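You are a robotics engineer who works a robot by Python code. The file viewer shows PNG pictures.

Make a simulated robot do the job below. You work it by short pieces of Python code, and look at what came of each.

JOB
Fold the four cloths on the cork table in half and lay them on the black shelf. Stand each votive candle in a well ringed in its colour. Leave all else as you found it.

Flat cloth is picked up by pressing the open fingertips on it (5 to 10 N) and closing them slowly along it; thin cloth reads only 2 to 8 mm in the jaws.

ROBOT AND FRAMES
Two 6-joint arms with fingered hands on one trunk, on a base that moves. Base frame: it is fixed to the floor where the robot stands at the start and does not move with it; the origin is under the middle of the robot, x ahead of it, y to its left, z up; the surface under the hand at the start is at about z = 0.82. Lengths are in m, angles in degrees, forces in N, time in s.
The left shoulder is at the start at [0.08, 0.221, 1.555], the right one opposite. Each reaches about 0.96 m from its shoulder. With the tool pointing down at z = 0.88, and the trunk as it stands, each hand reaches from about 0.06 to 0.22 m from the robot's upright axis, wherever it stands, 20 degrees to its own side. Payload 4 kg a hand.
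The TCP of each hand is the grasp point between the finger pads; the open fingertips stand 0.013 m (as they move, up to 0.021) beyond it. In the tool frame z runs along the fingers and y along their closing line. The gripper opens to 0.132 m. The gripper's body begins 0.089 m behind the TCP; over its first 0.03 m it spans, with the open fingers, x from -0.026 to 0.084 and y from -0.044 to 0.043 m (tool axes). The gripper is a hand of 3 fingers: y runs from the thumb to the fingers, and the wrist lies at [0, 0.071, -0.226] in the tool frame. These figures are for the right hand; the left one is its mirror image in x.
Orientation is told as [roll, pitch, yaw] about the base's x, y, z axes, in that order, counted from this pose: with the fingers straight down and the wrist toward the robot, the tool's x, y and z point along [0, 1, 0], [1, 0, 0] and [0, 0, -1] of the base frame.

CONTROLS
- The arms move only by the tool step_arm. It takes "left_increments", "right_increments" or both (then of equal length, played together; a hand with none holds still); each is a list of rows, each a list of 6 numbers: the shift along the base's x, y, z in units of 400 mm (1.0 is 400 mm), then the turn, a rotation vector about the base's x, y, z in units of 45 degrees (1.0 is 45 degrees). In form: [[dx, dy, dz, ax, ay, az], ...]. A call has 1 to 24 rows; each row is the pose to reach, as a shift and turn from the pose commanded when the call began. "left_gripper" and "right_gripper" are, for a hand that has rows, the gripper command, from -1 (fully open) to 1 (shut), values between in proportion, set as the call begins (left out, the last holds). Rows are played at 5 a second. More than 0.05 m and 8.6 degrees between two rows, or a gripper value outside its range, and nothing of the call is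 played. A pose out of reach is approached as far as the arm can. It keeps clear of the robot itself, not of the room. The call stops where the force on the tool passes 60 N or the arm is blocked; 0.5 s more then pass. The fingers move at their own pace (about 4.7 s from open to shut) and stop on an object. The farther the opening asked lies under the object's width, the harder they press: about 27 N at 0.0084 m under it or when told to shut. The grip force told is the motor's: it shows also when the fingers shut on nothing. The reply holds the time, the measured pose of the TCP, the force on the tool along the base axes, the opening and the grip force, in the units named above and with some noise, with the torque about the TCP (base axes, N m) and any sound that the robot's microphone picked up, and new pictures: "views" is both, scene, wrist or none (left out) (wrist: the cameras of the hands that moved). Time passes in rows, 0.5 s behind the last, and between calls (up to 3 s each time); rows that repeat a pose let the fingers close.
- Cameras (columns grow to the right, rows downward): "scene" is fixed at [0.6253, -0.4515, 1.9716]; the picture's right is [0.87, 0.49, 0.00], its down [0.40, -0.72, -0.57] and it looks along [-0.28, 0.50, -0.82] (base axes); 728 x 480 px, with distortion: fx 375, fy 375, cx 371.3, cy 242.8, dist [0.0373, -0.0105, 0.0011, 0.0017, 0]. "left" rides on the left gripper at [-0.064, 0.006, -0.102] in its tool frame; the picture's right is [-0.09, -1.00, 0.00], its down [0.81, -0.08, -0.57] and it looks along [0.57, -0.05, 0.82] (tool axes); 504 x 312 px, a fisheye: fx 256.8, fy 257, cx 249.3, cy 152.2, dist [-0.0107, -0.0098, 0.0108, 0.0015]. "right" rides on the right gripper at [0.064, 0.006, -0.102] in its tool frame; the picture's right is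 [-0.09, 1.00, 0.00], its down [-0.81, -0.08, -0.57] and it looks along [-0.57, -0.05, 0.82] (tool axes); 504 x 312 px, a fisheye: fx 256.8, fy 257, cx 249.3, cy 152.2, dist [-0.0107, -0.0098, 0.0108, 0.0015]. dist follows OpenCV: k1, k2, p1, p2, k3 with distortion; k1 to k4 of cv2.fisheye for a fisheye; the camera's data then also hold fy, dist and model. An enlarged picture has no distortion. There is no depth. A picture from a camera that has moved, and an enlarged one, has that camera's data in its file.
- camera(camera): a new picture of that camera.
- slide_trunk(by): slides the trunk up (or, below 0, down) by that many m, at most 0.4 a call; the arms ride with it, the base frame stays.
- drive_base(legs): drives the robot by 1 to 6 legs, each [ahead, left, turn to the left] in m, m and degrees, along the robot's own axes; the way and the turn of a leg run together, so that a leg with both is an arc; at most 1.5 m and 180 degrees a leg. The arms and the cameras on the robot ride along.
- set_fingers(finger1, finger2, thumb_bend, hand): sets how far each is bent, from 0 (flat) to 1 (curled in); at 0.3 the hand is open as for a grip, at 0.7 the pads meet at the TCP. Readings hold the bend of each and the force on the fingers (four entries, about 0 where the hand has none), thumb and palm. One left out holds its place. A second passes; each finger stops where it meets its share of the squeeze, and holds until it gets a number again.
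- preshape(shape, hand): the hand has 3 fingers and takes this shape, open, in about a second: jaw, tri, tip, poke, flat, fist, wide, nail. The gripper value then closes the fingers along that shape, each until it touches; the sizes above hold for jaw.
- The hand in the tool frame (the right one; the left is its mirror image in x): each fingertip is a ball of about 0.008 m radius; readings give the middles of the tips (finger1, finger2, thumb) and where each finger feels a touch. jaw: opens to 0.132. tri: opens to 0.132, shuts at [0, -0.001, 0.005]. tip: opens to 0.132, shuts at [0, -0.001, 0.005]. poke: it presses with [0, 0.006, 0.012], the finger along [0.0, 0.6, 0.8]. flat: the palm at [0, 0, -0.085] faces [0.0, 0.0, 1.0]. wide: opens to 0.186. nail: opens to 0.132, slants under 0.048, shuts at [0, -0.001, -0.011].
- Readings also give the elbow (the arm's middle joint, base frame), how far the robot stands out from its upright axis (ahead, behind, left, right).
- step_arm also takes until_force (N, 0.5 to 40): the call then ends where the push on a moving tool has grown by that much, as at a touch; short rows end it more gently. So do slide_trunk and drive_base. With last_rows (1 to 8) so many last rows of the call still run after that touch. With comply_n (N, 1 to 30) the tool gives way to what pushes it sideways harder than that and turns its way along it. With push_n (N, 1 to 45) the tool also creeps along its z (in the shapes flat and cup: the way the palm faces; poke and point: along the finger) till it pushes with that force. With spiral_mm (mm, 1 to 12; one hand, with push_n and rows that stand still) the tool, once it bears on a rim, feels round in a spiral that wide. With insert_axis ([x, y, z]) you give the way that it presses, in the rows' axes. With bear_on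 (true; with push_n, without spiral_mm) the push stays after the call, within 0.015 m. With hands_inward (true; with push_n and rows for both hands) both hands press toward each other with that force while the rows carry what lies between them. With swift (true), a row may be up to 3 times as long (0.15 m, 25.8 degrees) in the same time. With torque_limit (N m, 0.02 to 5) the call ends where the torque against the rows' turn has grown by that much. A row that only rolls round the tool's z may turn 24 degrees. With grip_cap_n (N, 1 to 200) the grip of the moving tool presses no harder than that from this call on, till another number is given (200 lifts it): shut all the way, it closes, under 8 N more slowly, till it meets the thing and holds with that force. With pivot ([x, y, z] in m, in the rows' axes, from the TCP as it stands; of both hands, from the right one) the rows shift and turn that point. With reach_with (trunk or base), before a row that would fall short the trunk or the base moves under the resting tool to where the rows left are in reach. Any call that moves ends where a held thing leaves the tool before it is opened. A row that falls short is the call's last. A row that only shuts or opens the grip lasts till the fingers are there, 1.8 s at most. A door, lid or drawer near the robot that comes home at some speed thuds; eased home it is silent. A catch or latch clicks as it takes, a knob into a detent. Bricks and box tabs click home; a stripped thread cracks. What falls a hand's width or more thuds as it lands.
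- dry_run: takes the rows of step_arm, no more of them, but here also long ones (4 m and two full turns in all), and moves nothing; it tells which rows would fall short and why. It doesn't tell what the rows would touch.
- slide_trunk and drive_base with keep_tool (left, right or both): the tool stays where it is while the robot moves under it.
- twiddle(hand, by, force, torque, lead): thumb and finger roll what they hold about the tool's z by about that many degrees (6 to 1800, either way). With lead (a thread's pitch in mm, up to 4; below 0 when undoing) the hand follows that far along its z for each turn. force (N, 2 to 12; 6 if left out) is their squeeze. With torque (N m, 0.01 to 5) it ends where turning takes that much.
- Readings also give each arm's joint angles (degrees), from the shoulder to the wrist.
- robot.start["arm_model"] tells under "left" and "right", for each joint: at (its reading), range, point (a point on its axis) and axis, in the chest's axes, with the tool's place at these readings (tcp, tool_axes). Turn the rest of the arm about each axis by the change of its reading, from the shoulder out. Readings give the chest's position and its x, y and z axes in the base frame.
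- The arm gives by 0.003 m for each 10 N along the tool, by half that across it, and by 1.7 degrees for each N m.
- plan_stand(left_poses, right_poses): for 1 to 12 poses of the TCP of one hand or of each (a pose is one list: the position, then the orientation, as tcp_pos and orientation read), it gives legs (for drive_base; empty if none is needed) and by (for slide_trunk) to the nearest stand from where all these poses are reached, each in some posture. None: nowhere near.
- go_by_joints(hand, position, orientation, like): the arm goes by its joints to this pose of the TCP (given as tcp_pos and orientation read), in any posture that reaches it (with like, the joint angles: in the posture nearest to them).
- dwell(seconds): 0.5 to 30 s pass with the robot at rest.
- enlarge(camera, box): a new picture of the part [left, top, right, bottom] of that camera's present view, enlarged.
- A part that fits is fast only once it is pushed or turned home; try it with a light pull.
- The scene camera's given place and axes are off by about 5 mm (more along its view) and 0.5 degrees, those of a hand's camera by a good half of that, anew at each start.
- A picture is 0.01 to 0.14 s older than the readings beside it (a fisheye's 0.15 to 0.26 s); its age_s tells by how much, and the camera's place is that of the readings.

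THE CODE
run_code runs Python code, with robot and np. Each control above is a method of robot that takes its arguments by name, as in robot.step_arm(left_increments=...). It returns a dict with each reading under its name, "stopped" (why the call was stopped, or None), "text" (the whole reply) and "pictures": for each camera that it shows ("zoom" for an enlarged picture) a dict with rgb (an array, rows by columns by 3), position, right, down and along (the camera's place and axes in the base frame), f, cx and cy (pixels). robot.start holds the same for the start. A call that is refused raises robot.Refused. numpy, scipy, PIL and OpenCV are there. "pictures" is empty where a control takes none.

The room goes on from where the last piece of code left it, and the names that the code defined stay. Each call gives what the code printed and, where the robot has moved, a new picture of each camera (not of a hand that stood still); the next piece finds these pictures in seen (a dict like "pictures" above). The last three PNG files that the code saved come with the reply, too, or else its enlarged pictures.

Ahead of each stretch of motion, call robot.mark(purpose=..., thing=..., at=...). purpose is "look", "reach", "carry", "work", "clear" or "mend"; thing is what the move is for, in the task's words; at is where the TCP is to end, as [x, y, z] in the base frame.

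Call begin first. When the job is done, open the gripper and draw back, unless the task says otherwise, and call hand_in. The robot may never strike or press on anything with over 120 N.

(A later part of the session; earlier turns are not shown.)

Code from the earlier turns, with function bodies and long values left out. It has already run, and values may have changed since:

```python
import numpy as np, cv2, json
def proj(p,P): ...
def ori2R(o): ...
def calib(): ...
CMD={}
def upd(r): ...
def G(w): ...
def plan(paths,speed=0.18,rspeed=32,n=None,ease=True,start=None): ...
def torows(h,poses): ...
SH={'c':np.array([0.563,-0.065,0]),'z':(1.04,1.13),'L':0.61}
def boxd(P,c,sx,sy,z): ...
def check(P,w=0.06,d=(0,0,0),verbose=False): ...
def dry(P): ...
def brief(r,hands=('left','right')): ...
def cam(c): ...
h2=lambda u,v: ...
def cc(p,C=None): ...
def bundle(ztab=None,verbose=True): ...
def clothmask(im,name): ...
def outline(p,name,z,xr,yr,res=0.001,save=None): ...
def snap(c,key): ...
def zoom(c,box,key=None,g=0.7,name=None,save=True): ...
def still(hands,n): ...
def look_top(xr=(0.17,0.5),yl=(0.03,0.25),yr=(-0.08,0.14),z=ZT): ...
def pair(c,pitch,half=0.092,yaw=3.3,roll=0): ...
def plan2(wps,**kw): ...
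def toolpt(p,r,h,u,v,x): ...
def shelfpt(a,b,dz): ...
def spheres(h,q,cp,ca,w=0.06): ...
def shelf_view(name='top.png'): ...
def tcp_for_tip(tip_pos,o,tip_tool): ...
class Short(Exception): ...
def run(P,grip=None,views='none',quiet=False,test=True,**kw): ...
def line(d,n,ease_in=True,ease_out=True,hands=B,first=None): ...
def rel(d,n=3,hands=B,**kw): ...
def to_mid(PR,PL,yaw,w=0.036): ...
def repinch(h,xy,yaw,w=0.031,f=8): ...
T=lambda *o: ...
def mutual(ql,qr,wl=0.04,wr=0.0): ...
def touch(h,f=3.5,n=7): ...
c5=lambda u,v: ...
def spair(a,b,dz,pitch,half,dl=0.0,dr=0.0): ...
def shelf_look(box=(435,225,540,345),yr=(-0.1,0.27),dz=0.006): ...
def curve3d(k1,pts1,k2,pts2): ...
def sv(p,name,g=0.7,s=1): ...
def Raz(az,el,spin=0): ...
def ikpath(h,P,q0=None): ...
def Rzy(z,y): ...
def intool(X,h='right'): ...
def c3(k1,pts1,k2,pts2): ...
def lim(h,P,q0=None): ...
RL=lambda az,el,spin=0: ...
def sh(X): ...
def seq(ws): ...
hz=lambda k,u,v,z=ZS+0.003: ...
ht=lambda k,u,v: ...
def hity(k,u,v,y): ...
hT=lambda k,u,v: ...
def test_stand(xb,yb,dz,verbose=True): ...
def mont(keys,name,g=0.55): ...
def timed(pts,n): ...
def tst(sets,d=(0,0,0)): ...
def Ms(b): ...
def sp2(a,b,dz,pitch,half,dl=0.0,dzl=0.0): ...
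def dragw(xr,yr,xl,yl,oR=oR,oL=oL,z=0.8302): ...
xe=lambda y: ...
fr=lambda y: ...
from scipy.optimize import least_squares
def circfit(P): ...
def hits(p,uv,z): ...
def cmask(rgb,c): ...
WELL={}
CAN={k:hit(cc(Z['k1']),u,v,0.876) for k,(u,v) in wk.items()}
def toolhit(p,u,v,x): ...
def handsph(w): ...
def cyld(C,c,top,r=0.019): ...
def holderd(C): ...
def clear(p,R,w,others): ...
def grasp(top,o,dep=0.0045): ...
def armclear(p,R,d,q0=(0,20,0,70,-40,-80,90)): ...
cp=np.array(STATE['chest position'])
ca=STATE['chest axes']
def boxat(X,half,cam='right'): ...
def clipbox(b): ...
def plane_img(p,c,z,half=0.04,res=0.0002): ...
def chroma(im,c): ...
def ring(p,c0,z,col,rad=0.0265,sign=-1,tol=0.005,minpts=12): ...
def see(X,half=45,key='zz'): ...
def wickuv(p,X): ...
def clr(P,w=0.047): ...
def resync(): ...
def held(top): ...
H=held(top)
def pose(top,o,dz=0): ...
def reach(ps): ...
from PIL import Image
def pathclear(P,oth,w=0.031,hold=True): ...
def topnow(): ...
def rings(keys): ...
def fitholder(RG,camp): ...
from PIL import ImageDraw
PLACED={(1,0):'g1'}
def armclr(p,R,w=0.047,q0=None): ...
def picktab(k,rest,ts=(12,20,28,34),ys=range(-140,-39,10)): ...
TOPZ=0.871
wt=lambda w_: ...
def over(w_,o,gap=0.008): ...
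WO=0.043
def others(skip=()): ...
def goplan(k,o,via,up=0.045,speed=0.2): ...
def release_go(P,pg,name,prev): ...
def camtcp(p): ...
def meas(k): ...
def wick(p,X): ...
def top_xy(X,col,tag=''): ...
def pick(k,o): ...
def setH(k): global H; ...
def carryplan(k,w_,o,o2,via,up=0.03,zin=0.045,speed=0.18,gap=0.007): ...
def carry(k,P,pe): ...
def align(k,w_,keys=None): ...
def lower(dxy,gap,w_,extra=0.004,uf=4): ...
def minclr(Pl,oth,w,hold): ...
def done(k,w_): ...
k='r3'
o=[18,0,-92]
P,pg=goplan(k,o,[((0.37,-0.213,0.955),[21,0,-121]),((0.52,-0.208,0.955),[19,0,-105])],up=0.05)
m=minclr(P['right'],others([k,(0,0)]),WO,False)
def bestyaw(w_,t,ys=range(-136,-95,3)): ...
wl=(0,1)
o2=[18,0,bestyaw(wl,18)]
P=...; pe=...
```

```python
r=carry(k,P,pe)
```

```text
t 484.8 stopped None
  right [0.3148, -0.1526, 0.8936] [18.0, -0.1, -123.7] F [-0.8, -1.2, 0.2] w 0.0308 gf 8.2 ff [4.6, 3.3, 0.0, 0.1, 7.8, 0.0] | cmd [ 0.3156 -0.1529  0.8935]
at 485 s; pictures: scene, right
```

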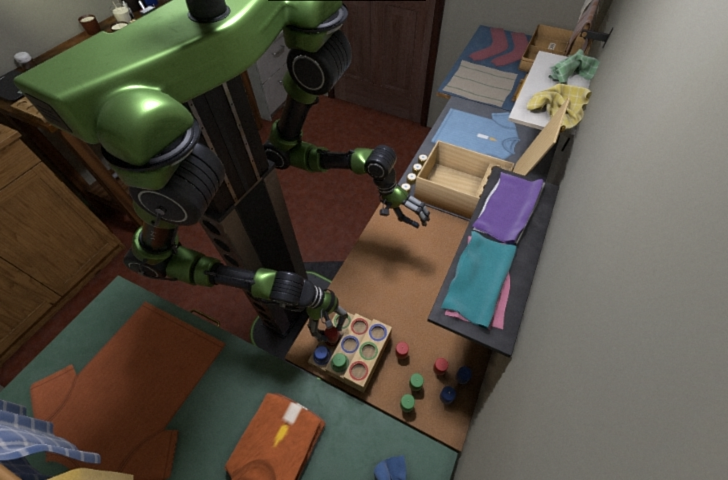

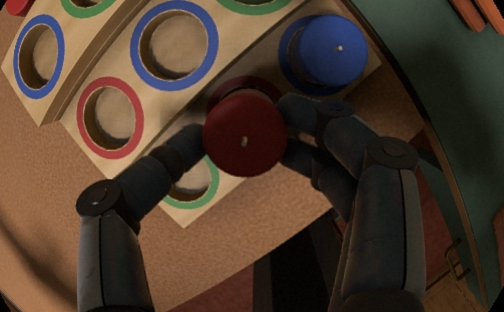

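```python
dxy,gap=align(k,wl)
ps=zoom('scene',[305,315,365,375],'zs',g=0.55)
```

```text
(0, 0) b [1.3 0.3] r 26.8 60 
(0, 1) r [ 1.  -0.1] r 26.9 40 
(0, 2) g [ 0.2 -0.2] r 26.8 39 
(1, 1) b [0.8 0. ] r 26.7 90 
(1, 2) r [ 0.5 -0.5] r 26.7 90 
(2, 2) b [-0.1 -0.8] r 26.4 90 
holder fit dxy [0.9 0.2] rot 0.11 dz -1.1 rms 0.24
r3 wick [ 0.3165 -0.1548] 309 disc [ 0.3163 -0.1544] r 0.0190 70 expected [ 0.3162 -0.1542]
correction mm [0.5 0.4] gap 0.0070
at 485 s; pictures: zs.png
```

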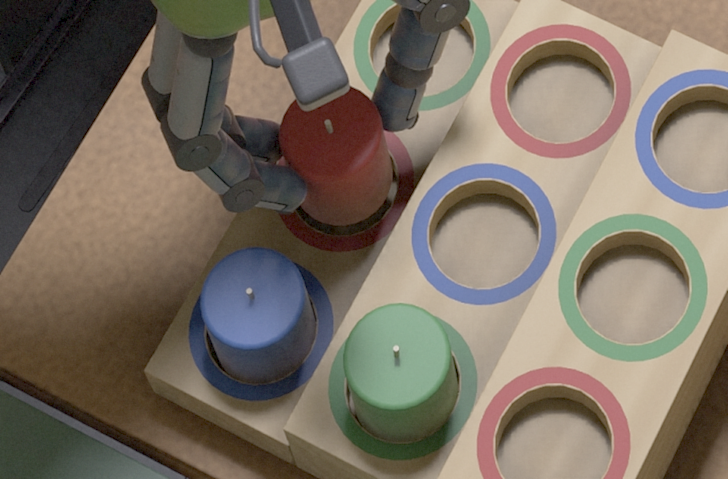

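```python
ps=zoom('scene',[312,343,350,372],'zs',g=0.5,save=False)
im=Image.fromarray(((ps['rgb']/255.)**0.5*255).astype(np.uint8)); dr=ImageDraw.Draw(im)
for j in PLACED:
    col,c=WELL[j]; xy,rr,n=ring(ps,c,c[2]-0.003,col,rad=0.0267); print(j,xy,rr,n)
    an=np.radians(np.arange(0,361,10))
    for z,rad in ((0,0.0267),(0.0345,0.019)):
        uv=proj(cc(ps),np.c_[xy[0]+rad*np.cos(an),xy[1]+rad*np.sin(an),np.full(len(an),c[2]-0.003+z)]); dr.line([tuple(x) for x in uv],fill=(255,255,0))
    uv=proj(cc(ps),np.array([[*xy,c[2]-0.003+0.035],[*xy,c[2]-0.003+0.043]])); dr.line([tuple(x) for x in uv],fill=(255,0,0))
im.save('ov.png')
pz=see(wt((0,0)),55,'zz'); sv(pz,'zz.png',0.6); X=wt((0,0))+[0,0,0.003]; print(wick(pz,X),ring(pz,X,X[2]-0.002,'b',rad=0.019,tol=0.003),X)
```

```text
(1, 0) [ 0.3806 -0.2138] 0.026976029845295704 74
(0, 0) [ 0.3184 -0.2173] 0.026976943836351765 66
(array([ 0.321 , -0.2159]), 204) (array([ 0.3211, -0.216 ]), np.float64(0.019002650221479903), 58) [ 0.319  -0.2163  0.8818]
at 485 s; pictures: ov.png, zz.png
```

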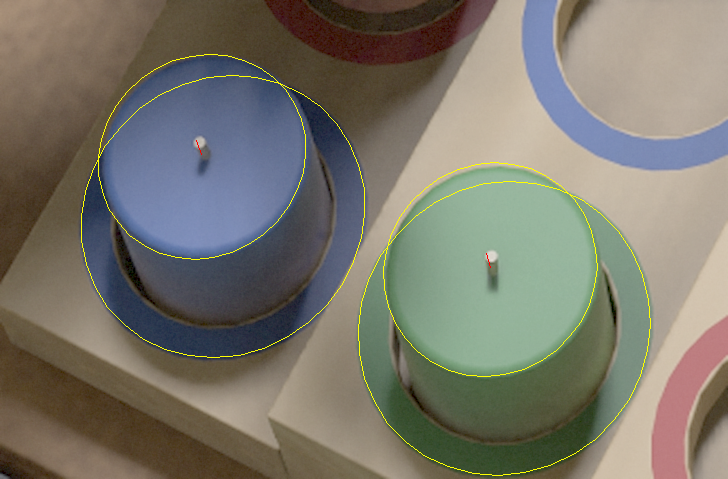

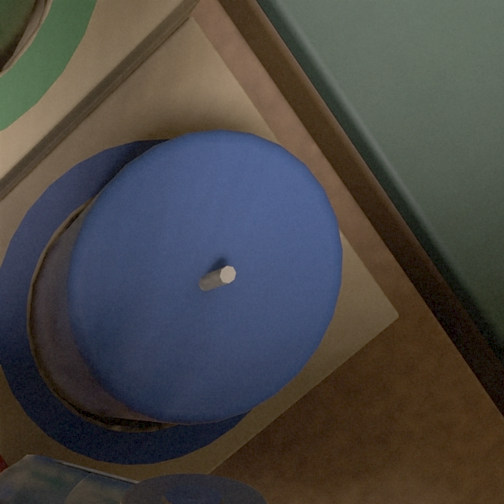

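```python
r,dep=lower(dxy*0.7,gap,wl)
ps=zoom('scene',[305,315,365,375],'zs',g=0.55)
```

```text
t 486.7 stopped stopped in row 6 (right hand): the force on the tool changed by as much as was asked; the commanded pose now lies on the row's line, as far along as the tool got
  right [0.3159, -0.1523, 0.875] [18.0, -0.1, -123.7] F [-0.8, -0.9, 0.9] w 0.0306 gf 7.9 ff [5.0, 3.7, 0.0, 0.0, 8.2, 0.0] | cmd [ 0.3159 -0.1523  0.875 ]
depth in well 0.0119
at 487 s; pictures: scene, right, zs.png
```

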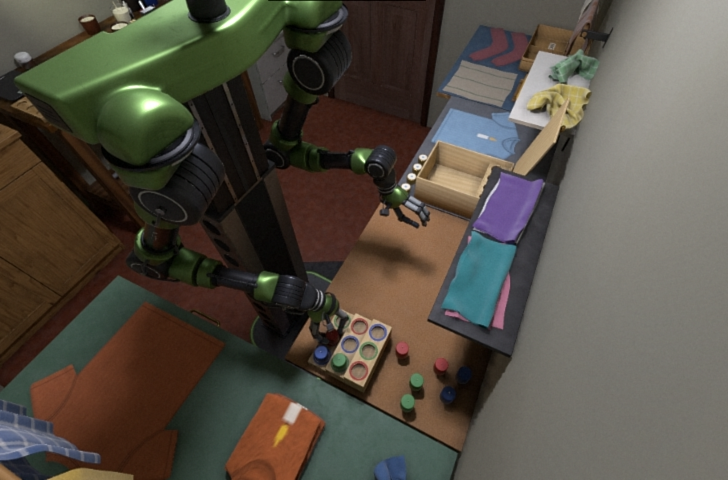

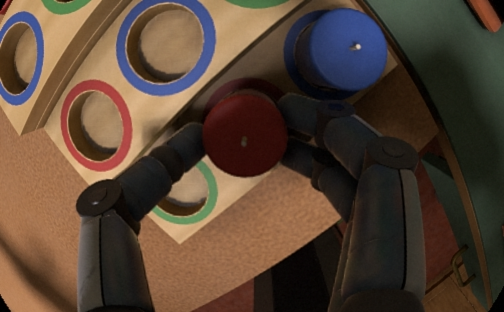

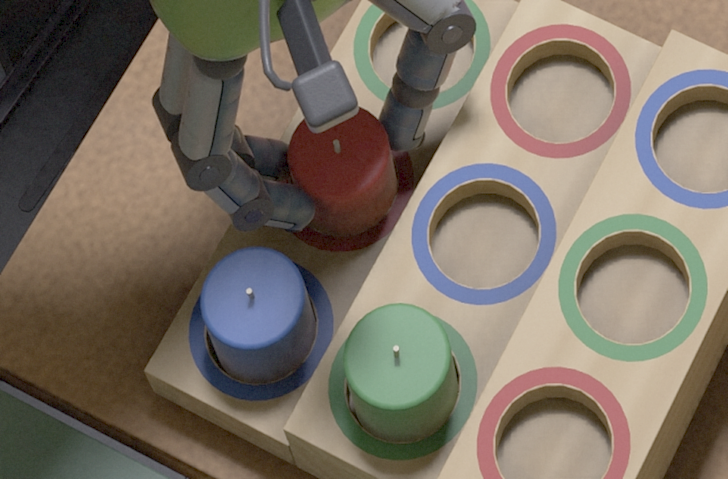

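```python
done('r3',(0,1))
k='g3'; o=[16,0,-130]
print([x[:60] for x in reach([pose(wt((0,2)),[16,0,-124]),pose(wt((0,2)),[16,0,-124],0.07),pose(CAN[k],o)])])
P,pg=goplan(k,o,[((0.37,-0.162,0.952),[18,0,-125]),((0.50,-0.188,0.95),[17,0,-128])],up=0.05)
m=minclr(P['right'],others([k,(0,1)]),WO,False); print(m); assert m.min()>=1 and m[8:].min()>10
r=release_go(P,pg,'green','red')
```

```text
['every row is in reach', 'every row is in reach', 'every row is in reach']
shelf (np.float64(0.066), 'wrist') wall 0.134 q5 73.0 elbow 90.0 134.0
{'holder': (0.0035, 0), 'wall': (0.134, 12), 'table': (0.0376, 0), 'cand': (0.0026, 0)} 14
{'holder': (0.0433, 2), 'wall': (0.134, 6), 'table': (0.0559, 7), 'cand': (0.0103, 7)} 8
[ 3  3  6  9 19 32 43 50 43 40 36 34 36 40 44 43 42 44 50 57 50 46 39 33 27 23]
t 487.9 stopped None
  right [0.3153, -0.1519, 0.8747] [18.0, -0.1, -123.7] F [-0.8, -0.8, 0.7] w 0.0425 gf 0.0 ff [0.1, 0.0, 0.1, 0.1, 0.1, 0.0] | cmd [ 0.3159 -0.1523  0.875 ]
t 490.9 stopped None
  right [0.597, -0.2075, 0.8924] [16.1, -0.2, -130.2] F [-1.0, -0.4, 0.8] w 0.0427 gf 0.0 ff [0.0, 0.1, 0.1, 0.0, 0.0, 0.1] | cmd [ 0.5971 -0.2074  0.893 ]
at 491 s; pictures: scene, right
```

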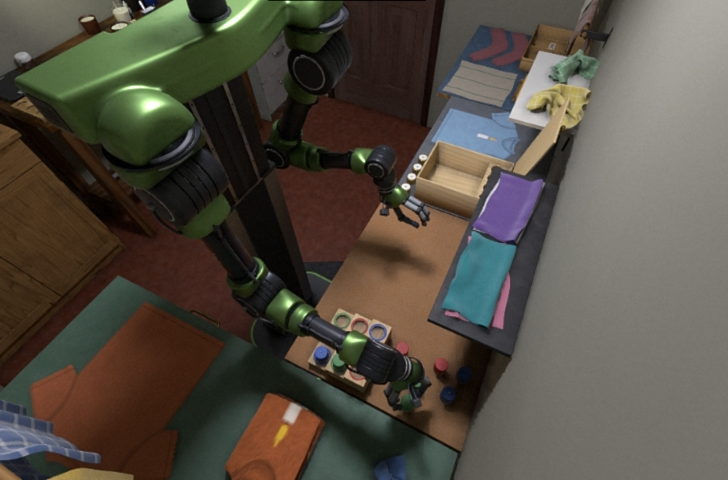

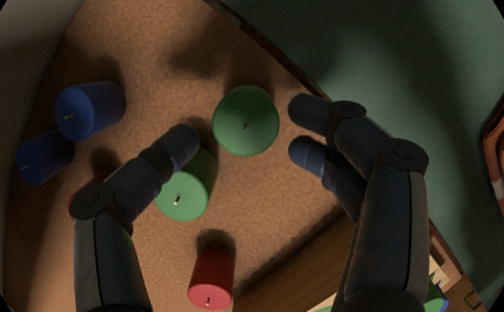

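```python
r=pick(k,o)
```

```text
g3 wick [ 0.5986 -0.2087] 198 disc [ 0.5983 -0.2088] r 0.0189 70 expected [ 0.5973 -0.2091]
shift [  0.8  -0.  -27.9]
t 492.3 stopped None
  right [0.597, -0.207, 0.8644] [16.1, -0.2, -130.2] F [-1.0, -0.3, 1.5] w 0.0427 gf 0.0 ff [0.1, 0.1, 0.0, 0.0, 0.0, 0.0] | cmd [ 0.5979 -0.2074  0.8651]
t 493.4 stopped None
  right [0.597, -0.2071, 0.8643] [16.1, -0.2, -130.2] F [-0.7, -0.5, 1.2] w 0.0316 gf 5.8 ff [3.0, 2.7, 0.0, 0.0, 6.1, 0.0] | cmd [ 0.5979 -0.2074  0.8651]
t 494.0 stopped None
  right [0.597, -0.2071, 0.8644] [16.1, -0.2, -130.2] F [-0.7, -0.4, 1.4] w 0.0315 gf 6.8 ff [3.1, 2.5, 0.1, 0.1, 5.9, 0.0] | cmd [ 0.5979 -0.2074  0.8651]
at 494 s; pictures: scene, right, 1311_zoom.png
```

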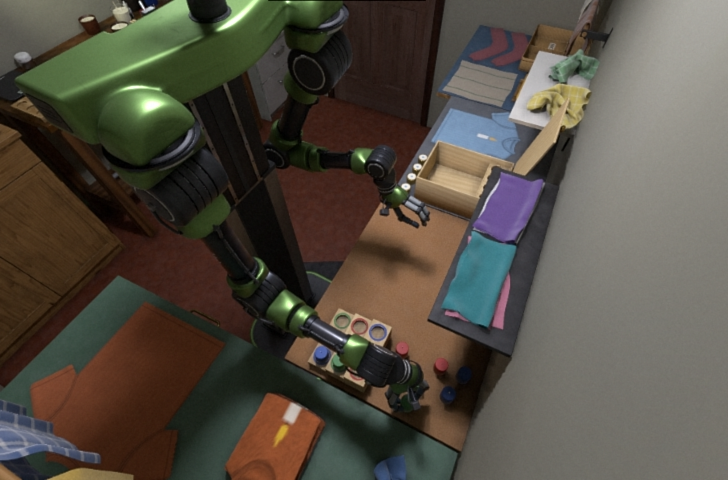

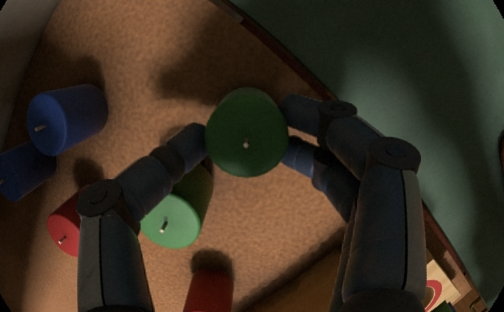

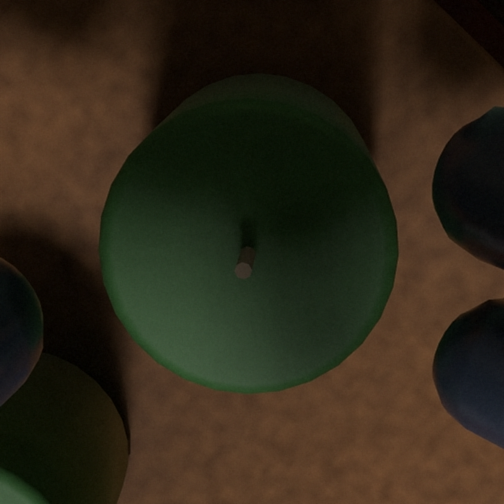

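```python
wl=(0,2); setH(k); o2=[16,0,bestyaw(wl,16)]; print(o2)
P,pe=carryplan(k,wl,o,o2,[((0.585,-0.203,0.935),[16,0,-130]),((0.49,-0.163,0.965),[16,0,-128]),((0.37,-0.112,0.958),[16,0,o2[2]])],up=0.04,zin=0.045)
```

```text
g3 wick [ 0.5974 -0.2095] 291 disc [ 0.5972 -0.2091] r 0.0190 50 expected [ 0.5975 -0.2083]
H [ 0.0031  0.002  -0.0054]
[(-136, np.float64(-1.4)), (-133, np.float64(-0.4)), (-130, np.float64(0.7)), (-127, np.float64(1.9)), (-124, np.float64(3.2)), (-121, np.float64(3.8)), (-118, np.float64(2.5)), (-115, np.float64(1.4)), (-112, np.float64(0.5)), (-109, np.float64(-0.2)), (-106, np.float64(-0.7)), (-103, np.float64(-1.1)), (-100, np.float64(-1.2)), (-97, np.float64(-1.1))]
[16, 0, -121]
g3 wick [ 0.5974 -0.2095] 280 disc [ 0.5972 -0.209 ] r 0.0190 48 expected [ 0.5975 -0.2083]
H [ 0.0031  0.002  -0.0054]
shelf (np.float64(0.06), 'palm') wall 0.133 q5 75.0 elbow 87.0 134.0
{'holder': (0.0184, 27), 'wall': (0.1332, 0), 'table': (0.0342, 0), 'cand': (0.0144, 0), 'c_hold': (0.0069, 27), 'c_cand': (0.0233, 25)} 28
every row is in reach
at 494 s; pictures: scene, 1322_zoom.png, 1325_zoom.png
```

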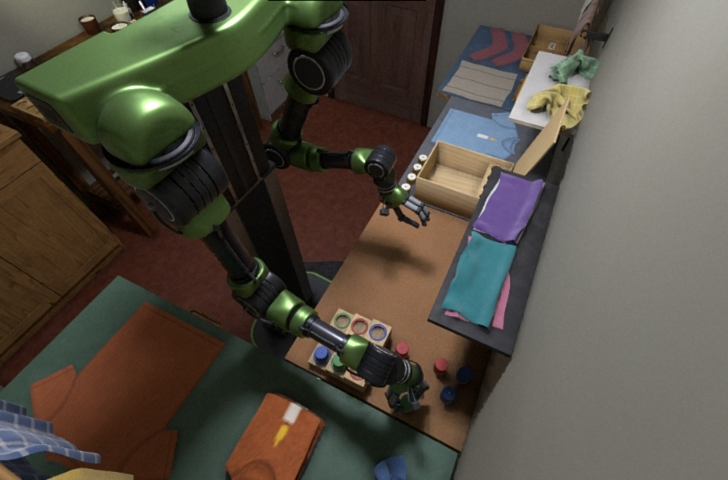

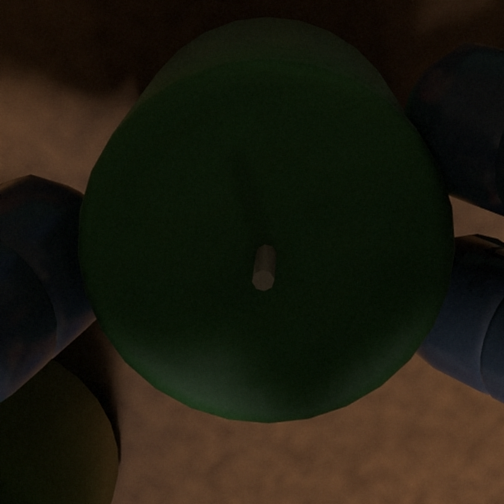

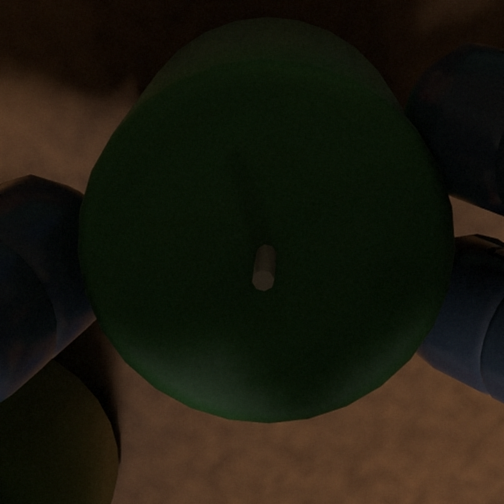

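```python
r=carry(k,P,pe)
```

```text
t 497.3 stopped None
  right [0.3127, -0.0899, 0.8948] [16.0, -0.1, -121.4] F [-0.6, -0.6, 0.9] w 0.0321 gf 8.3 ff [3.8, 3.4, 0.0, 0.0, 7.4, 0.0] | cmd [ 0.3136 -0.0903  0.8949]
at 497 s; pictures: scene, right
```

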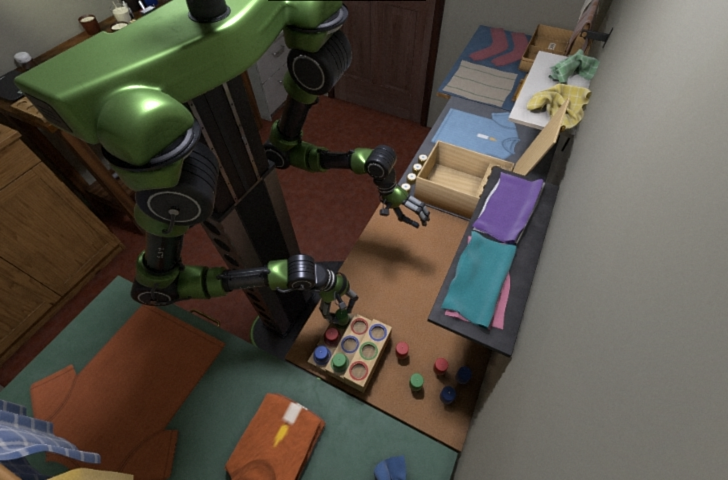

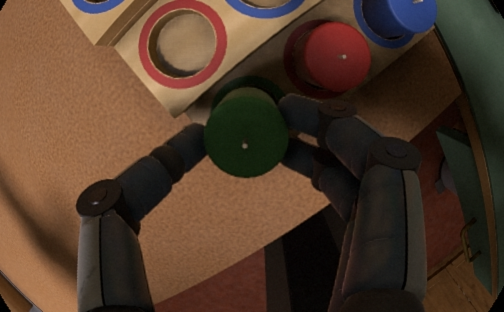

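```python
dxy,gap=align(k,wl)
ps=zoom('scene',[310,300,380,365],'zs',g=0.55)
```

```text
(0, 1) r [0.2 1.1] r 26.2 60 
(0, 2) g [-0.8 -0.5] r 26.4 39 
(1, 2) r [-1.9 -0.8] r 26.1 79 unused
holder fit dxy [-0.5  1. ] rot 0.93 dz -4.1 rms 0.00
g3 wick [ 0.3139 -0.0919] 288 disc [ 0.3135 -0.0916] r 0.0190 48 expected [ 0.3135 -0.0919]
correction mm [-1.6 -0.4] gap 0.0077
at 497 s; pictures: zs.png
```

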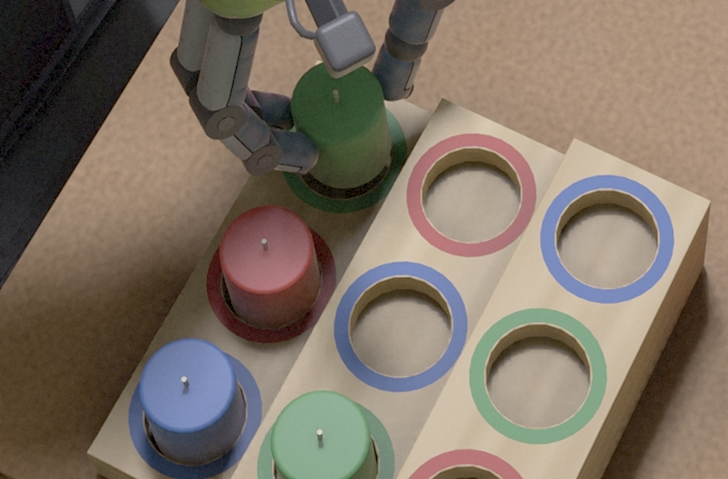

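```python
def fitholder(RG,camp):
    K=list(RG); A=np.array([WELL[k][1] for k in K]); M=np.array([RG[k][0] for k in K]); rr=np.array([RG[k][1] for k in K]); c0=WELL[(1,1)][1][:2]
    def model(x,A):
        a=x[2]; Rm=np.array([[np.cos(a),-np.sin(a)],[np.sin(a),np.cos(a)]]); return c0+x[:2]+(A[:,:2]-c0)@Rm.T
    def f(x):
        T_=model(x,A); s=(camp[2]-A[:,2])/(camp[2]-A[:,2]-x[3]); return np.r_[((camp[:2]+(T_-camp[:2])*s[:,None])-M).ravel(),0.0268*s-rr,x[2]*0.06]
    s=least_squares(f,np.zeros(4),loss='soft_l1',f_scale=0.0003)
    print('holder fit dxy',(s.x[:2]*1000).round(1),'rot %.2f dz %.1f rms %.2f'%(np.degrees(s.x[2]),s.x[3]*1000,1000*np.sqrt(np.mean(s.fun**2))))
    return {k:np.r_[model(s.x,WELL[k][1][None])[0],WELL[k][1][2]+s.x[3]] for k in WELL}
def align(k,w_,keys=None):
    now,R=camtcp(None); X=now+R@H; p0=snap('right','a'); RG={}; print('age',p0.get('age_s'))
    for j in (keys or WELL):
        col,c=WELL[j]; u,v=proj(cc(p0),c)[0]
        if not(10<u<494 and 10<v<302): continue
        try:
            xy,rr,n=ring(see(c,62,'zr'),c,c[2],col,rad=0.0266,tol=0.004); ok=n>=28 and abs(rr-0.0266)<0.0009
            print(j,col,((xy-c[:2])*1000).round(1),'r %.1f'%(rr*1000),n,'' if ok else 'unused')
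            if ok: RG[j]=(xy,rr,n)
        except Exception as e: print(j,'fail',e)
    Wn=fitholder(RG,np.array(p0['position'])) if len(RG)>=1 else None
    xy=top_xy(X,k[0],k); tgt=Wn[w_][:2] if Wn else WELL[w_][1][:2]
    print('correction mm',((tgt-xy)*1000).round(1),'by the map',((WELL[w_][1][:2]-xy)*1000).round(1),'gap %.4f'%(X[2]-0.047-WELL[w_][1][2])); return tgt-xy,X[2]-0.047-WELL[w_][1][2]
dxy,gap=align(k,wl)
ps=zoom('scene',[322,298,358,332],'zs',g=0.5,save=False)
im=Image.fromarray(((ps['rgb']/255.)**0.5*255).astype(np.uint8)); dr=ImageDraw.Draw(im)
col,c=WELL[wl]; xy,rr,n=ring(ps,c,c[2]-0.003,col,rad=0.0267); print(xy,rr,n); an=np.radians(np.arange(0,361,10))
for z,rad in ((0,0.0267),(gap+0.001,0.0185),(gap+0.0465,0.019)):
    uv=proj(cc(ps),np.c_[xy[0]+rad*np.cos(an),xy[1]+rad*np.sin(an),np.full(len(an),c[2]-0.003+z)]); dr.line([tuple(x) for x in uv],fill=(255,255,0))
im.save('ov.png')
```

```text
age 0.225
(0, 0) b [0.3 3.1] r 26.1 61 
(0, 1) r [0.2 1.1] r 26.2 60 
(0, 2) g [-0.7 -0.5] r 26.3 39 
(1, 2) r [-2.  -0.9] r 26.0 90 
holder fit dxy [-0.6  0.2] rot 0.20 dz -4.8 rms 0.23
g3 wick [ 0.3139 -0.0919] 291 disc [ 0.3135 -0.0916] r 0.0190 46 expected [ 0.3135 -0.0919]
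correction mm [-1.  -0.4] by the map [-0.2 -0.4] gap 0.0077
[ 0.3115 -0.093 ] 0.026940438444514478 46
at 497 s; pictures: ov.png
```

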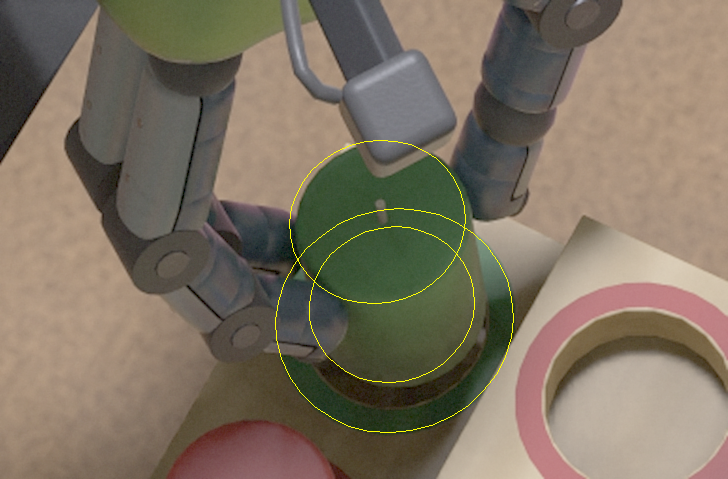

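```python
r,dep=lower(np.array([-0.0012,-0.0006]),gap,wl)
ps=zoom('scene',[310,300,380,365],'zs',g=0.55)
```

```text
t 499.2 stopped stopped in row 6 (right hand): the force on the tool changed by as much as was asked; the commanded pose now lies on the row's line, as far along as the tool got
  right [0.3117, -0.0903, 0.8752] [15.9, -0.1, -121.4] F [-0.7, -0.3, 1.3] w 0.0323 gf 8.2 ff [4.4, 3.9, 0.0, 0.0, 7.9, 0.0] | cmd [ 0.3117 -0.0903  0.8752]
depth in well 0.0125
at 499 s; pictures: scene, right, zs.png
```

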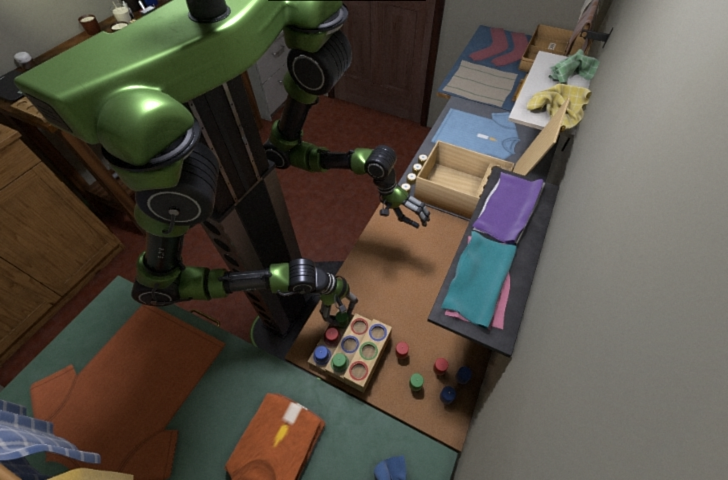

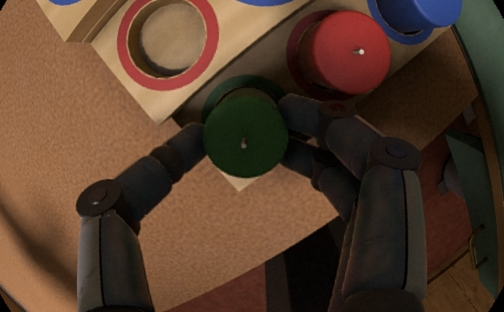

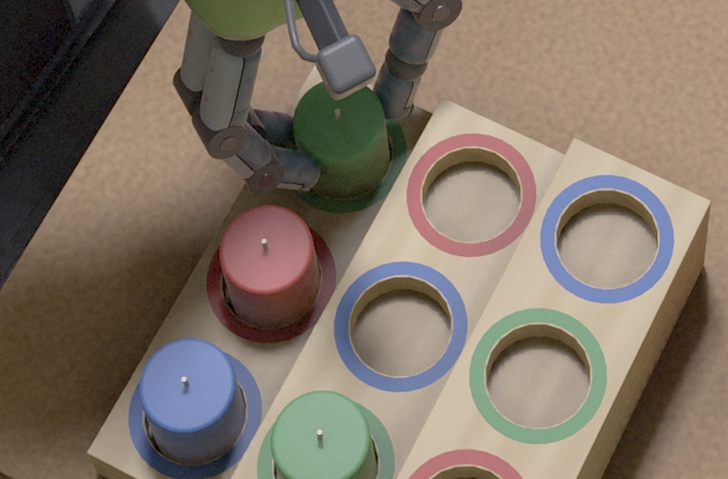

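```python
done('g3',(0,2))
k='b3'; o=[20,0,-80]
P,pg=goplan(k,o,[((0.37,-0.10,0.945),[17,0,-115]),((0.52,-0.135,0.945),[19,0,-95]),((0.63,-0.138,0.93),[20,0,-82])],up=0.05)
m=minclr(P['right'],others([k,(0,2)]),WO,False); print(m)
pu=grasp(CAN[k],o); print(armclr(*pu),armclr(pu[0]+[0,0,0.08],pu[1]),clear(*pu,WO,others([k])))
```

```text
shelf (np.float64(0.036), 'j7') wall 0.039 q5 89.0 elbow 64.0 132.0
{'holder': (0.0052, 0), 'wall': (0.0386, 14), 'table': (0.0382, 0), 'cand': (0.0034, 0)} 16
{'holder': (0.0374, 2), 'wall': (0.0386, 8), 'table': (0.0543, 9), 'cand': (0.0086, 9)} 10
[ 4  4  6  8 19 33 41 48 50 45 42 41 37 37 37 37 41 50 59 61 53 45 43 45 45 46 41 36 31 26]
(np.float64(0.05162142595352446), np.float64(0.03757711901175634), np.float64(2.099455330515195e-11)) (np.float64(0.03534794946280172), np.float64(0.03757714257070451), np.float64(2.0947388343862352e-08)) {'holder': np.float64(0.12203959225115307), 'wall': np.float64(0.03758079730714065), 'table': np.float64(0.026291516560184025), 'cand': np.float64(0.013767837651084237)}
at 499 s; pictures: none, as the robot has not moved
```

```python
r=release_go(P,pg,'blue','green')
```

```text
t 500.3 stopped None
  right [0.3115, -0.0902, 0.8753] [16.0, -0.1, -121.4] F [-0.7, 0.0, 1.0] w 0.0425 gf 0.0 ff [0.0, 0.0, 0.0, 0.0, 0.1, 0.0] | cmd [ 0.3117 -0.0903  0.8752]
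t 504.4 stopped None
  right [0.6837, -0.133, 0.8915] [20.3, 0.3, -80.2] F [-0.8, -1.3, 0.8] w 0.043 gf 0.0 ff [0.0, 0.0, 0.0, 0.1, 0.0, 0.0] | cmd [ 0.6839 -0.133   0.8921]
at 504 s; pictures: scene, right
```

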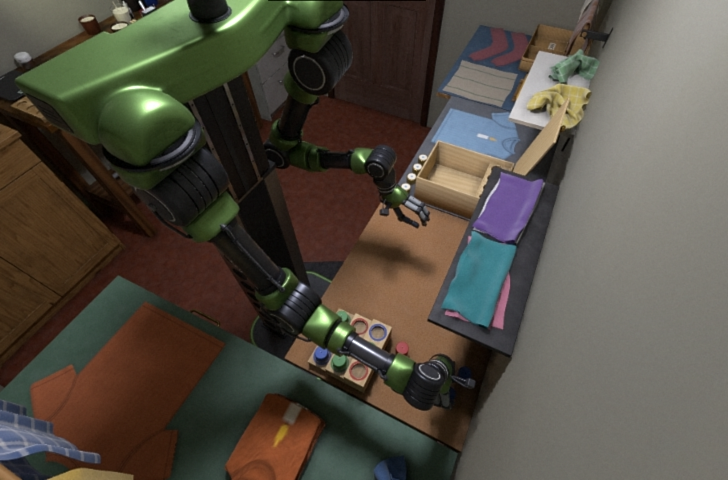

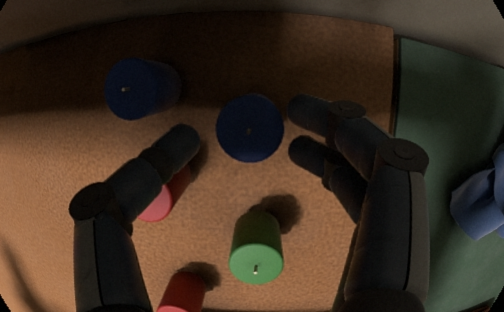

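```python
def pick(k,o):
    xy=top_xy(np.r_[CAN[k][:2]+[-0.001,0],TOPZ],k[0],k); assert np.linalg.norm(xy-CAN[k][:2])<0.005
    pg,Rg=grasp(np.r_[xy,0.868],o); now,_=camtcp(None); pc,Rc=CMD['right']; d=pg-now; print('shift',(d*1000).round(1))
    Pd={'right':[(pc+np.r_[d[:2]*a,d[2]*b],Rc) for a,b in ((0.7,0.15),(1,0.45),(1,0.8),(1,1))]}
    r=run(Pd); assert not r['stopped']
    return run(still(['right'],2),grip=1,grip_cap_n=8)
r=pick(k,o)
```

```text
b3 wick [ 0.6853 -0.1346] 255 disc [ 0.6849 -0.1349] r 0.0190 85 expected [ 0.6857 -0.134 ]
shift [ -1.   -1.6 -27.9]
t 505.7 stopped None
  right [0.6824, -0.1351, 0.8637] [20.3, 0.3, -80.2] F [-0.4, -0.8, 0.9] w 0.043 gf 0.0 ff [0.0, 0.0, 0.0, 0.1, 0.1, 0.1] | cmd [ 0.6829 -0.1346  0.8642]
t 507.1 stopped None
  right [0.6823, -0.135, 0.8637] [20.3, 0.3, -80.2] F [-0.6, -0.3, 1.1] w 0.0321 gf 5.8 ff [2.7, 2.4, 0.1, 0.1, 5.3, 0.0] | cmd [ 0.6829 -0.1346  0.8642]
at 507 s; pictures: scene, right, 1365_zoom.png
```

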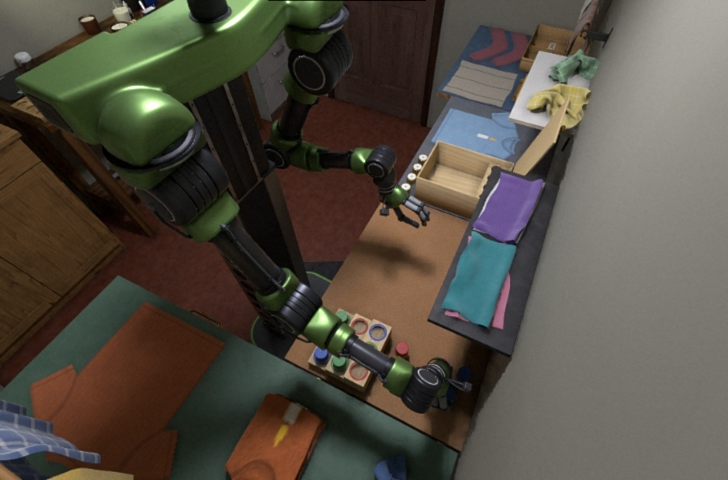

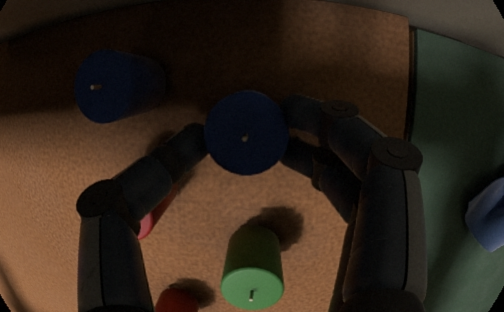

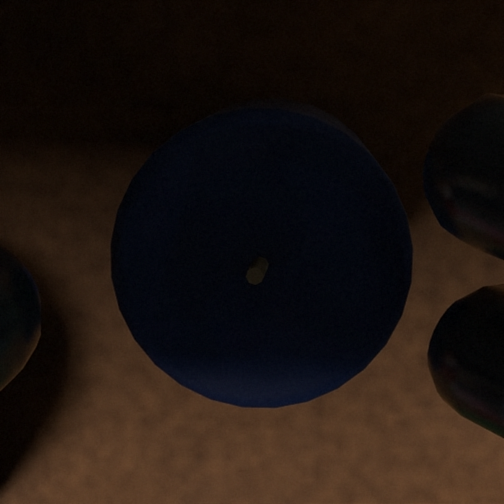

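```python
wl=(1,1); setH(k); o2=[20,0,bestyaw(wl,20)]; print(o2)
P,pe=carryplan(k,wl,o,o2,[((0.675,-0.137,0.928),[20,0,-80]),((0.60,-0.148,0.955),[20,0,-88]),((0.46,-0.152,0.968),[20,0,-113])],up=0.035,zin=0.038)
```

```text
b3 wick [ 0.6866 -0.1357] 250 disc [ 0.6862 -0.1358] r 0.0190 63 expected [ 0.6846 -0.1352]
H [ 0.0052  0.002  -0.0054]
[(-136, np.float64(0.1)), (-133, np.float64(1.2)), (-130, np.float64(2.4)), (-127, np.float64(3.7)), (-124, np.float64(5.0)), (-121, np.float64(6.0)), (-118, np.float64(4.8)), (-115, np.float64(3.5)), (-112, np.float64(2.3)), (-109, np.float64(1.3)), (-106, np.float64(0.5)), (-103, np.float64(-0.1)), (-100, np.float64(-0.6)), (-97, np.float64(-0.8))]
[20, 0, -121]
b3 wick [ 0.6866 -0.1357] 246 disc [ 0.6862 -0.1358] r 0.0190 64 expected [ 0.6846 -0.1352]
H [ 0.0052  0.002  -0.0054]
shelf (np.float64(0.036), 'palm') wall 0.04 q5 90.0 elbow 61.0 132.0
{'holder': (0.0193, 27), 'wall': (0.0396, 0), 'table': (0.0324, 0), 'cand': (0.0169, 27), 'c_hold': (0.0069, 27), 'c_cand': (0.0239, 24)} 28
every row is in reach
at 507 s; pictures: scene, 1374_zoom.png, 1377_zoom.png
```

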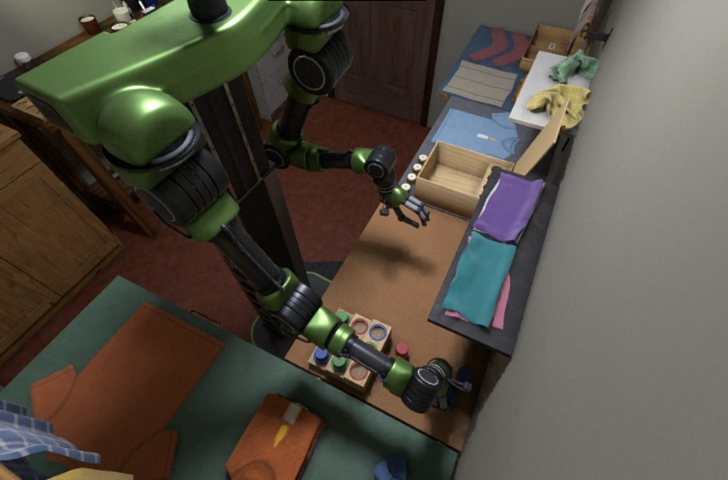

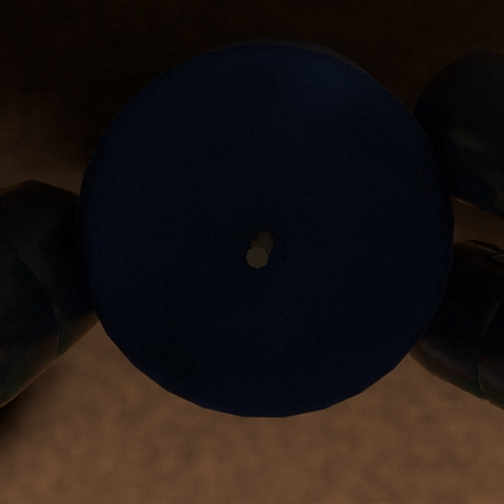

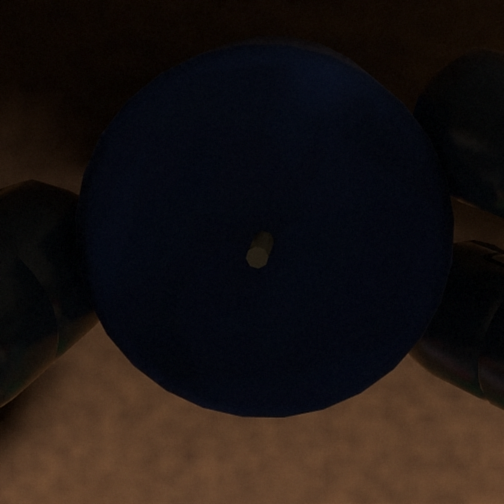

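```python
r=carry(k,P,pe)
```

```text
t 511.2 stopped None
  right [0.3767, -0.1483, 0.9157] [20.0, 0.1, -120.8] F [-1.0, -0.7, 0.2] w 0.0321 gf 7.6 ff [3.9, 3.2, 0.1, 0.0, 6.9, 0.1] | cmd [ 0.3766 -0.1479  0.916 ]
at 511 s; pictures: scene, right
```

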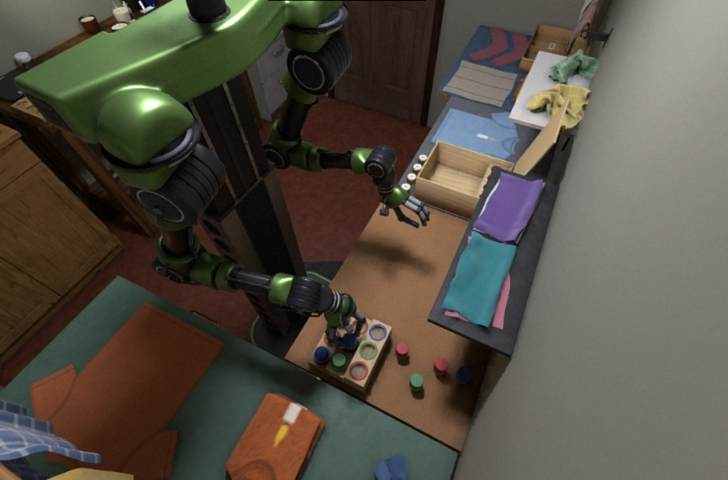

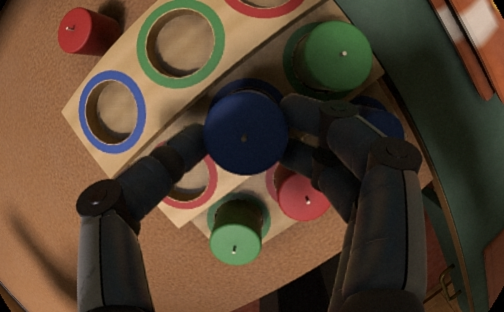

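```python
def sceneov(w_,gap,half=18):
    col,c=WELL[w_]; u,v=proj(cc(snap('scene','t')),c+[0,0,0.02])[0]
    ps=zoom('scene',[u-half,v-half+1,u+half,v+half-1],'zs',g=0.5,save=False)
    im=Image.fromarray(((ps['rgb']/255.)**0.5*255).astype(np.uint8)); dr=ImageDraw.Draw(im)
    xy,rr,n=ring(ps,c-[0.001,0.001,0],c[2]-0.003,col,rad=0.0267); print('scene ring',xy,rr,n); an=np.radians(np.arange(0,361,10))
    for z,rad in ((0,0.0267),(gap+0.001,0.0185),(gap+0.0465,0.019)):
        uv=proj(cc(ps),np.c_[xy[0]+rad*np.cos(an),xy[1]+rad*np.sin(an),np.full(len(an),c[2]-0.003+z)]); dr.line([tuple(x) for x in uv],fill=(255,255,0))
    im.save('ov.png')
dxy,gap=align(k,wl); sceneov(wl,gap)
```

```text
age 0.218
(0, 0) b [1.  0.1] r 26.3 19 unused
(0, 1) r [0.8 1.2] r 26.1 21 unused
(0, 2) g [-0.3  0.4] r 26.9 55 
(1, 0) g [0.6 0.8] r 26.8 46 
(1, 1) b [0.5 0.6] r 26.9 39 
(1, 2) r [0.3 0.2] r 26.9 45 
(2, 1) g [0.4 0.6] r 26.7 90 
(2, 2) b [0.  0.1] r 26.7 90 
holder fit dxy [0.3 0.5] rot 0.10 dz -0.4 rms 0.21
b3 wick [ 0.3795 -0.1512] 262 disc [ 0.379 -0.151] r 0.0190 65 expected [ 0.3788 -0.1514]
correction mm [-0.6  0.7] by the map [-0.9  0.2] gap 0.0072
scene ring [ 0.3772 -0.1516] 0.026956967451081004 52
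at 511 s; pictures: ov.png
```

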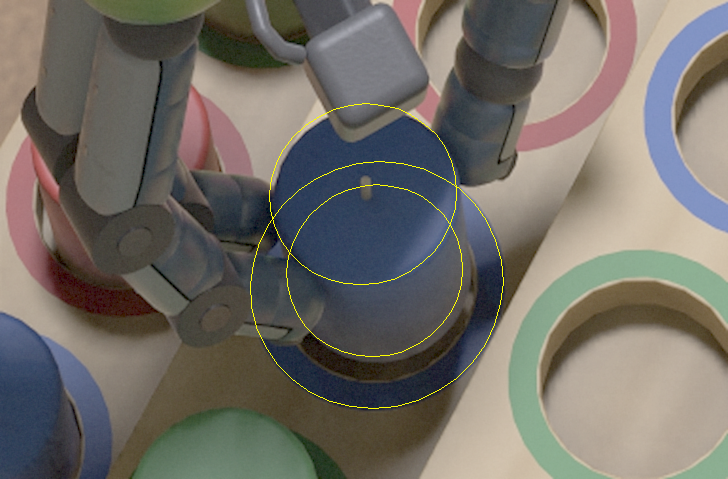

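```python
r,dep=lower(np.array([-0.0008,0.0004]),gap,wl)
ps=zoom('scene',[310,310,390,380],'zs',g=0.55)
```

```text
t 513.2 stopped stopped in row 6 (right hand): the force on the tool changed by as much as was asked; the commanded pose now lies on the row's line, as far along as the tool got
  right [0.3763, -0.1472, 0.8968] [19.9, 0.1, -120.8] F [-1.0, -0.7, 1.2] w 0.0325 gf 7.2 ff [4.2, 3.6, 0.0, 0.0, 7.3, 0.1] | cmd [ 0.3763 -0.1472  0.8968]
depth in well 0.0122
at 513 s; pictures: scene, right, zs.png
```

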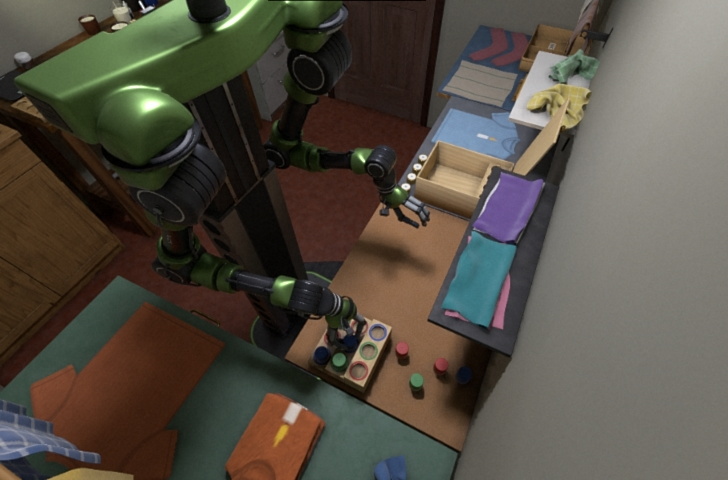

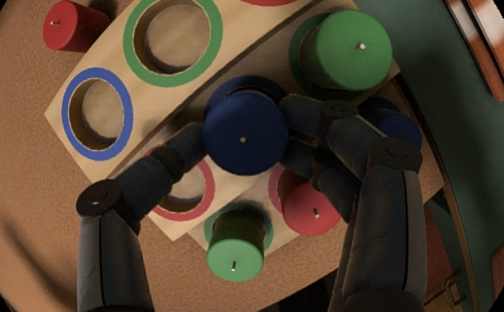

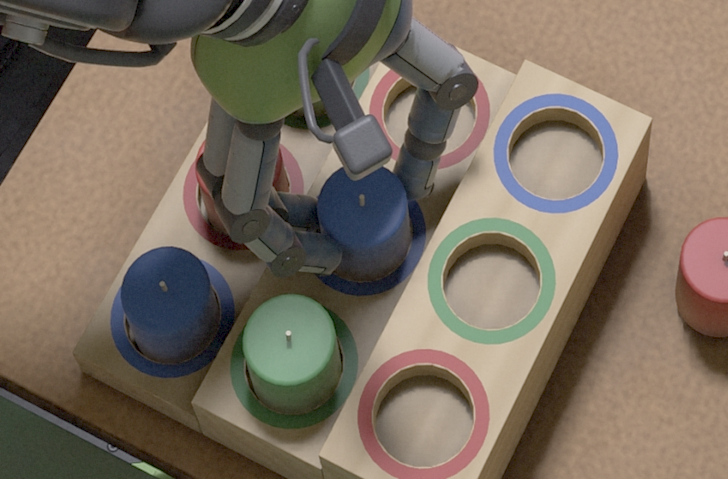

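```python
def shelfmin(P,w):
    Q=[x[0] for x in ikpath('right',P['right'])]; return min(boxd(c,SH['c'],0.21,SH['L'],SH['z'])-r_ for q in Q for c,r_,nm in spheres('right',q,cp,ca,w))
done('b3',(1,1))
k='r1'; o=[18,0,-88]
P,pg=goplan(k,o,[((0.42,-0.128,0.95),[19,0,-108]),((0.49,-0.096,0.937),[18,0,-92])],up=0.042)
m=minclr(P['right'],others([k,(1,1)]),WO,False); print(m); assert m.min()>=1 and m[8:].min()>10 and shelfmin(P,WO)>0.025
r=release_go(P,pg,'red','blue')
```

```text
shelf (np.float64(0.036), 'cam') wall 0.199 q5 84.0 elbow 100.0 130.0
{'holder': (0.0063, 0), 'wall': (0.1991, 9), 'table': (0.0551, 10), 'cand': (0.0015, 0)} 11
{'holder': (0.0252, 4), 'wall': (0.1991, 3), 'table': (0.0551, 4), 'cand': (0.0093, 4)} 5
[ 6  6  8 10 20 32 37 42 45 43 41 40 37 33 29 32 30 30 28 25]
t 514.3 stopped None
  right [0.376, -0.1472, 0.897] [20.0, 0.1, -120.8] F [-1.1, -0.6, 1.2] w 0.0423 gf 0.1 ff [0.1, 0.1, 0.0, 0.0, 0.0, 0.1] | cmd [ 0.3763 -0.1472  0.8968]
t 517.3 stopped None
  right [0.5158, -0.0844, 0.8928] [18.2, 0.0, -88.2] F [-0.9, -1.0, 0.6] w 0.0427 gf 0.0 ff [0.0, 0.1, 0.0, 0.0, 0.0, 0.1] | cmd [ 0.5167 -0.0837  0.8925]
at 517 s; pictures: scene, right
```

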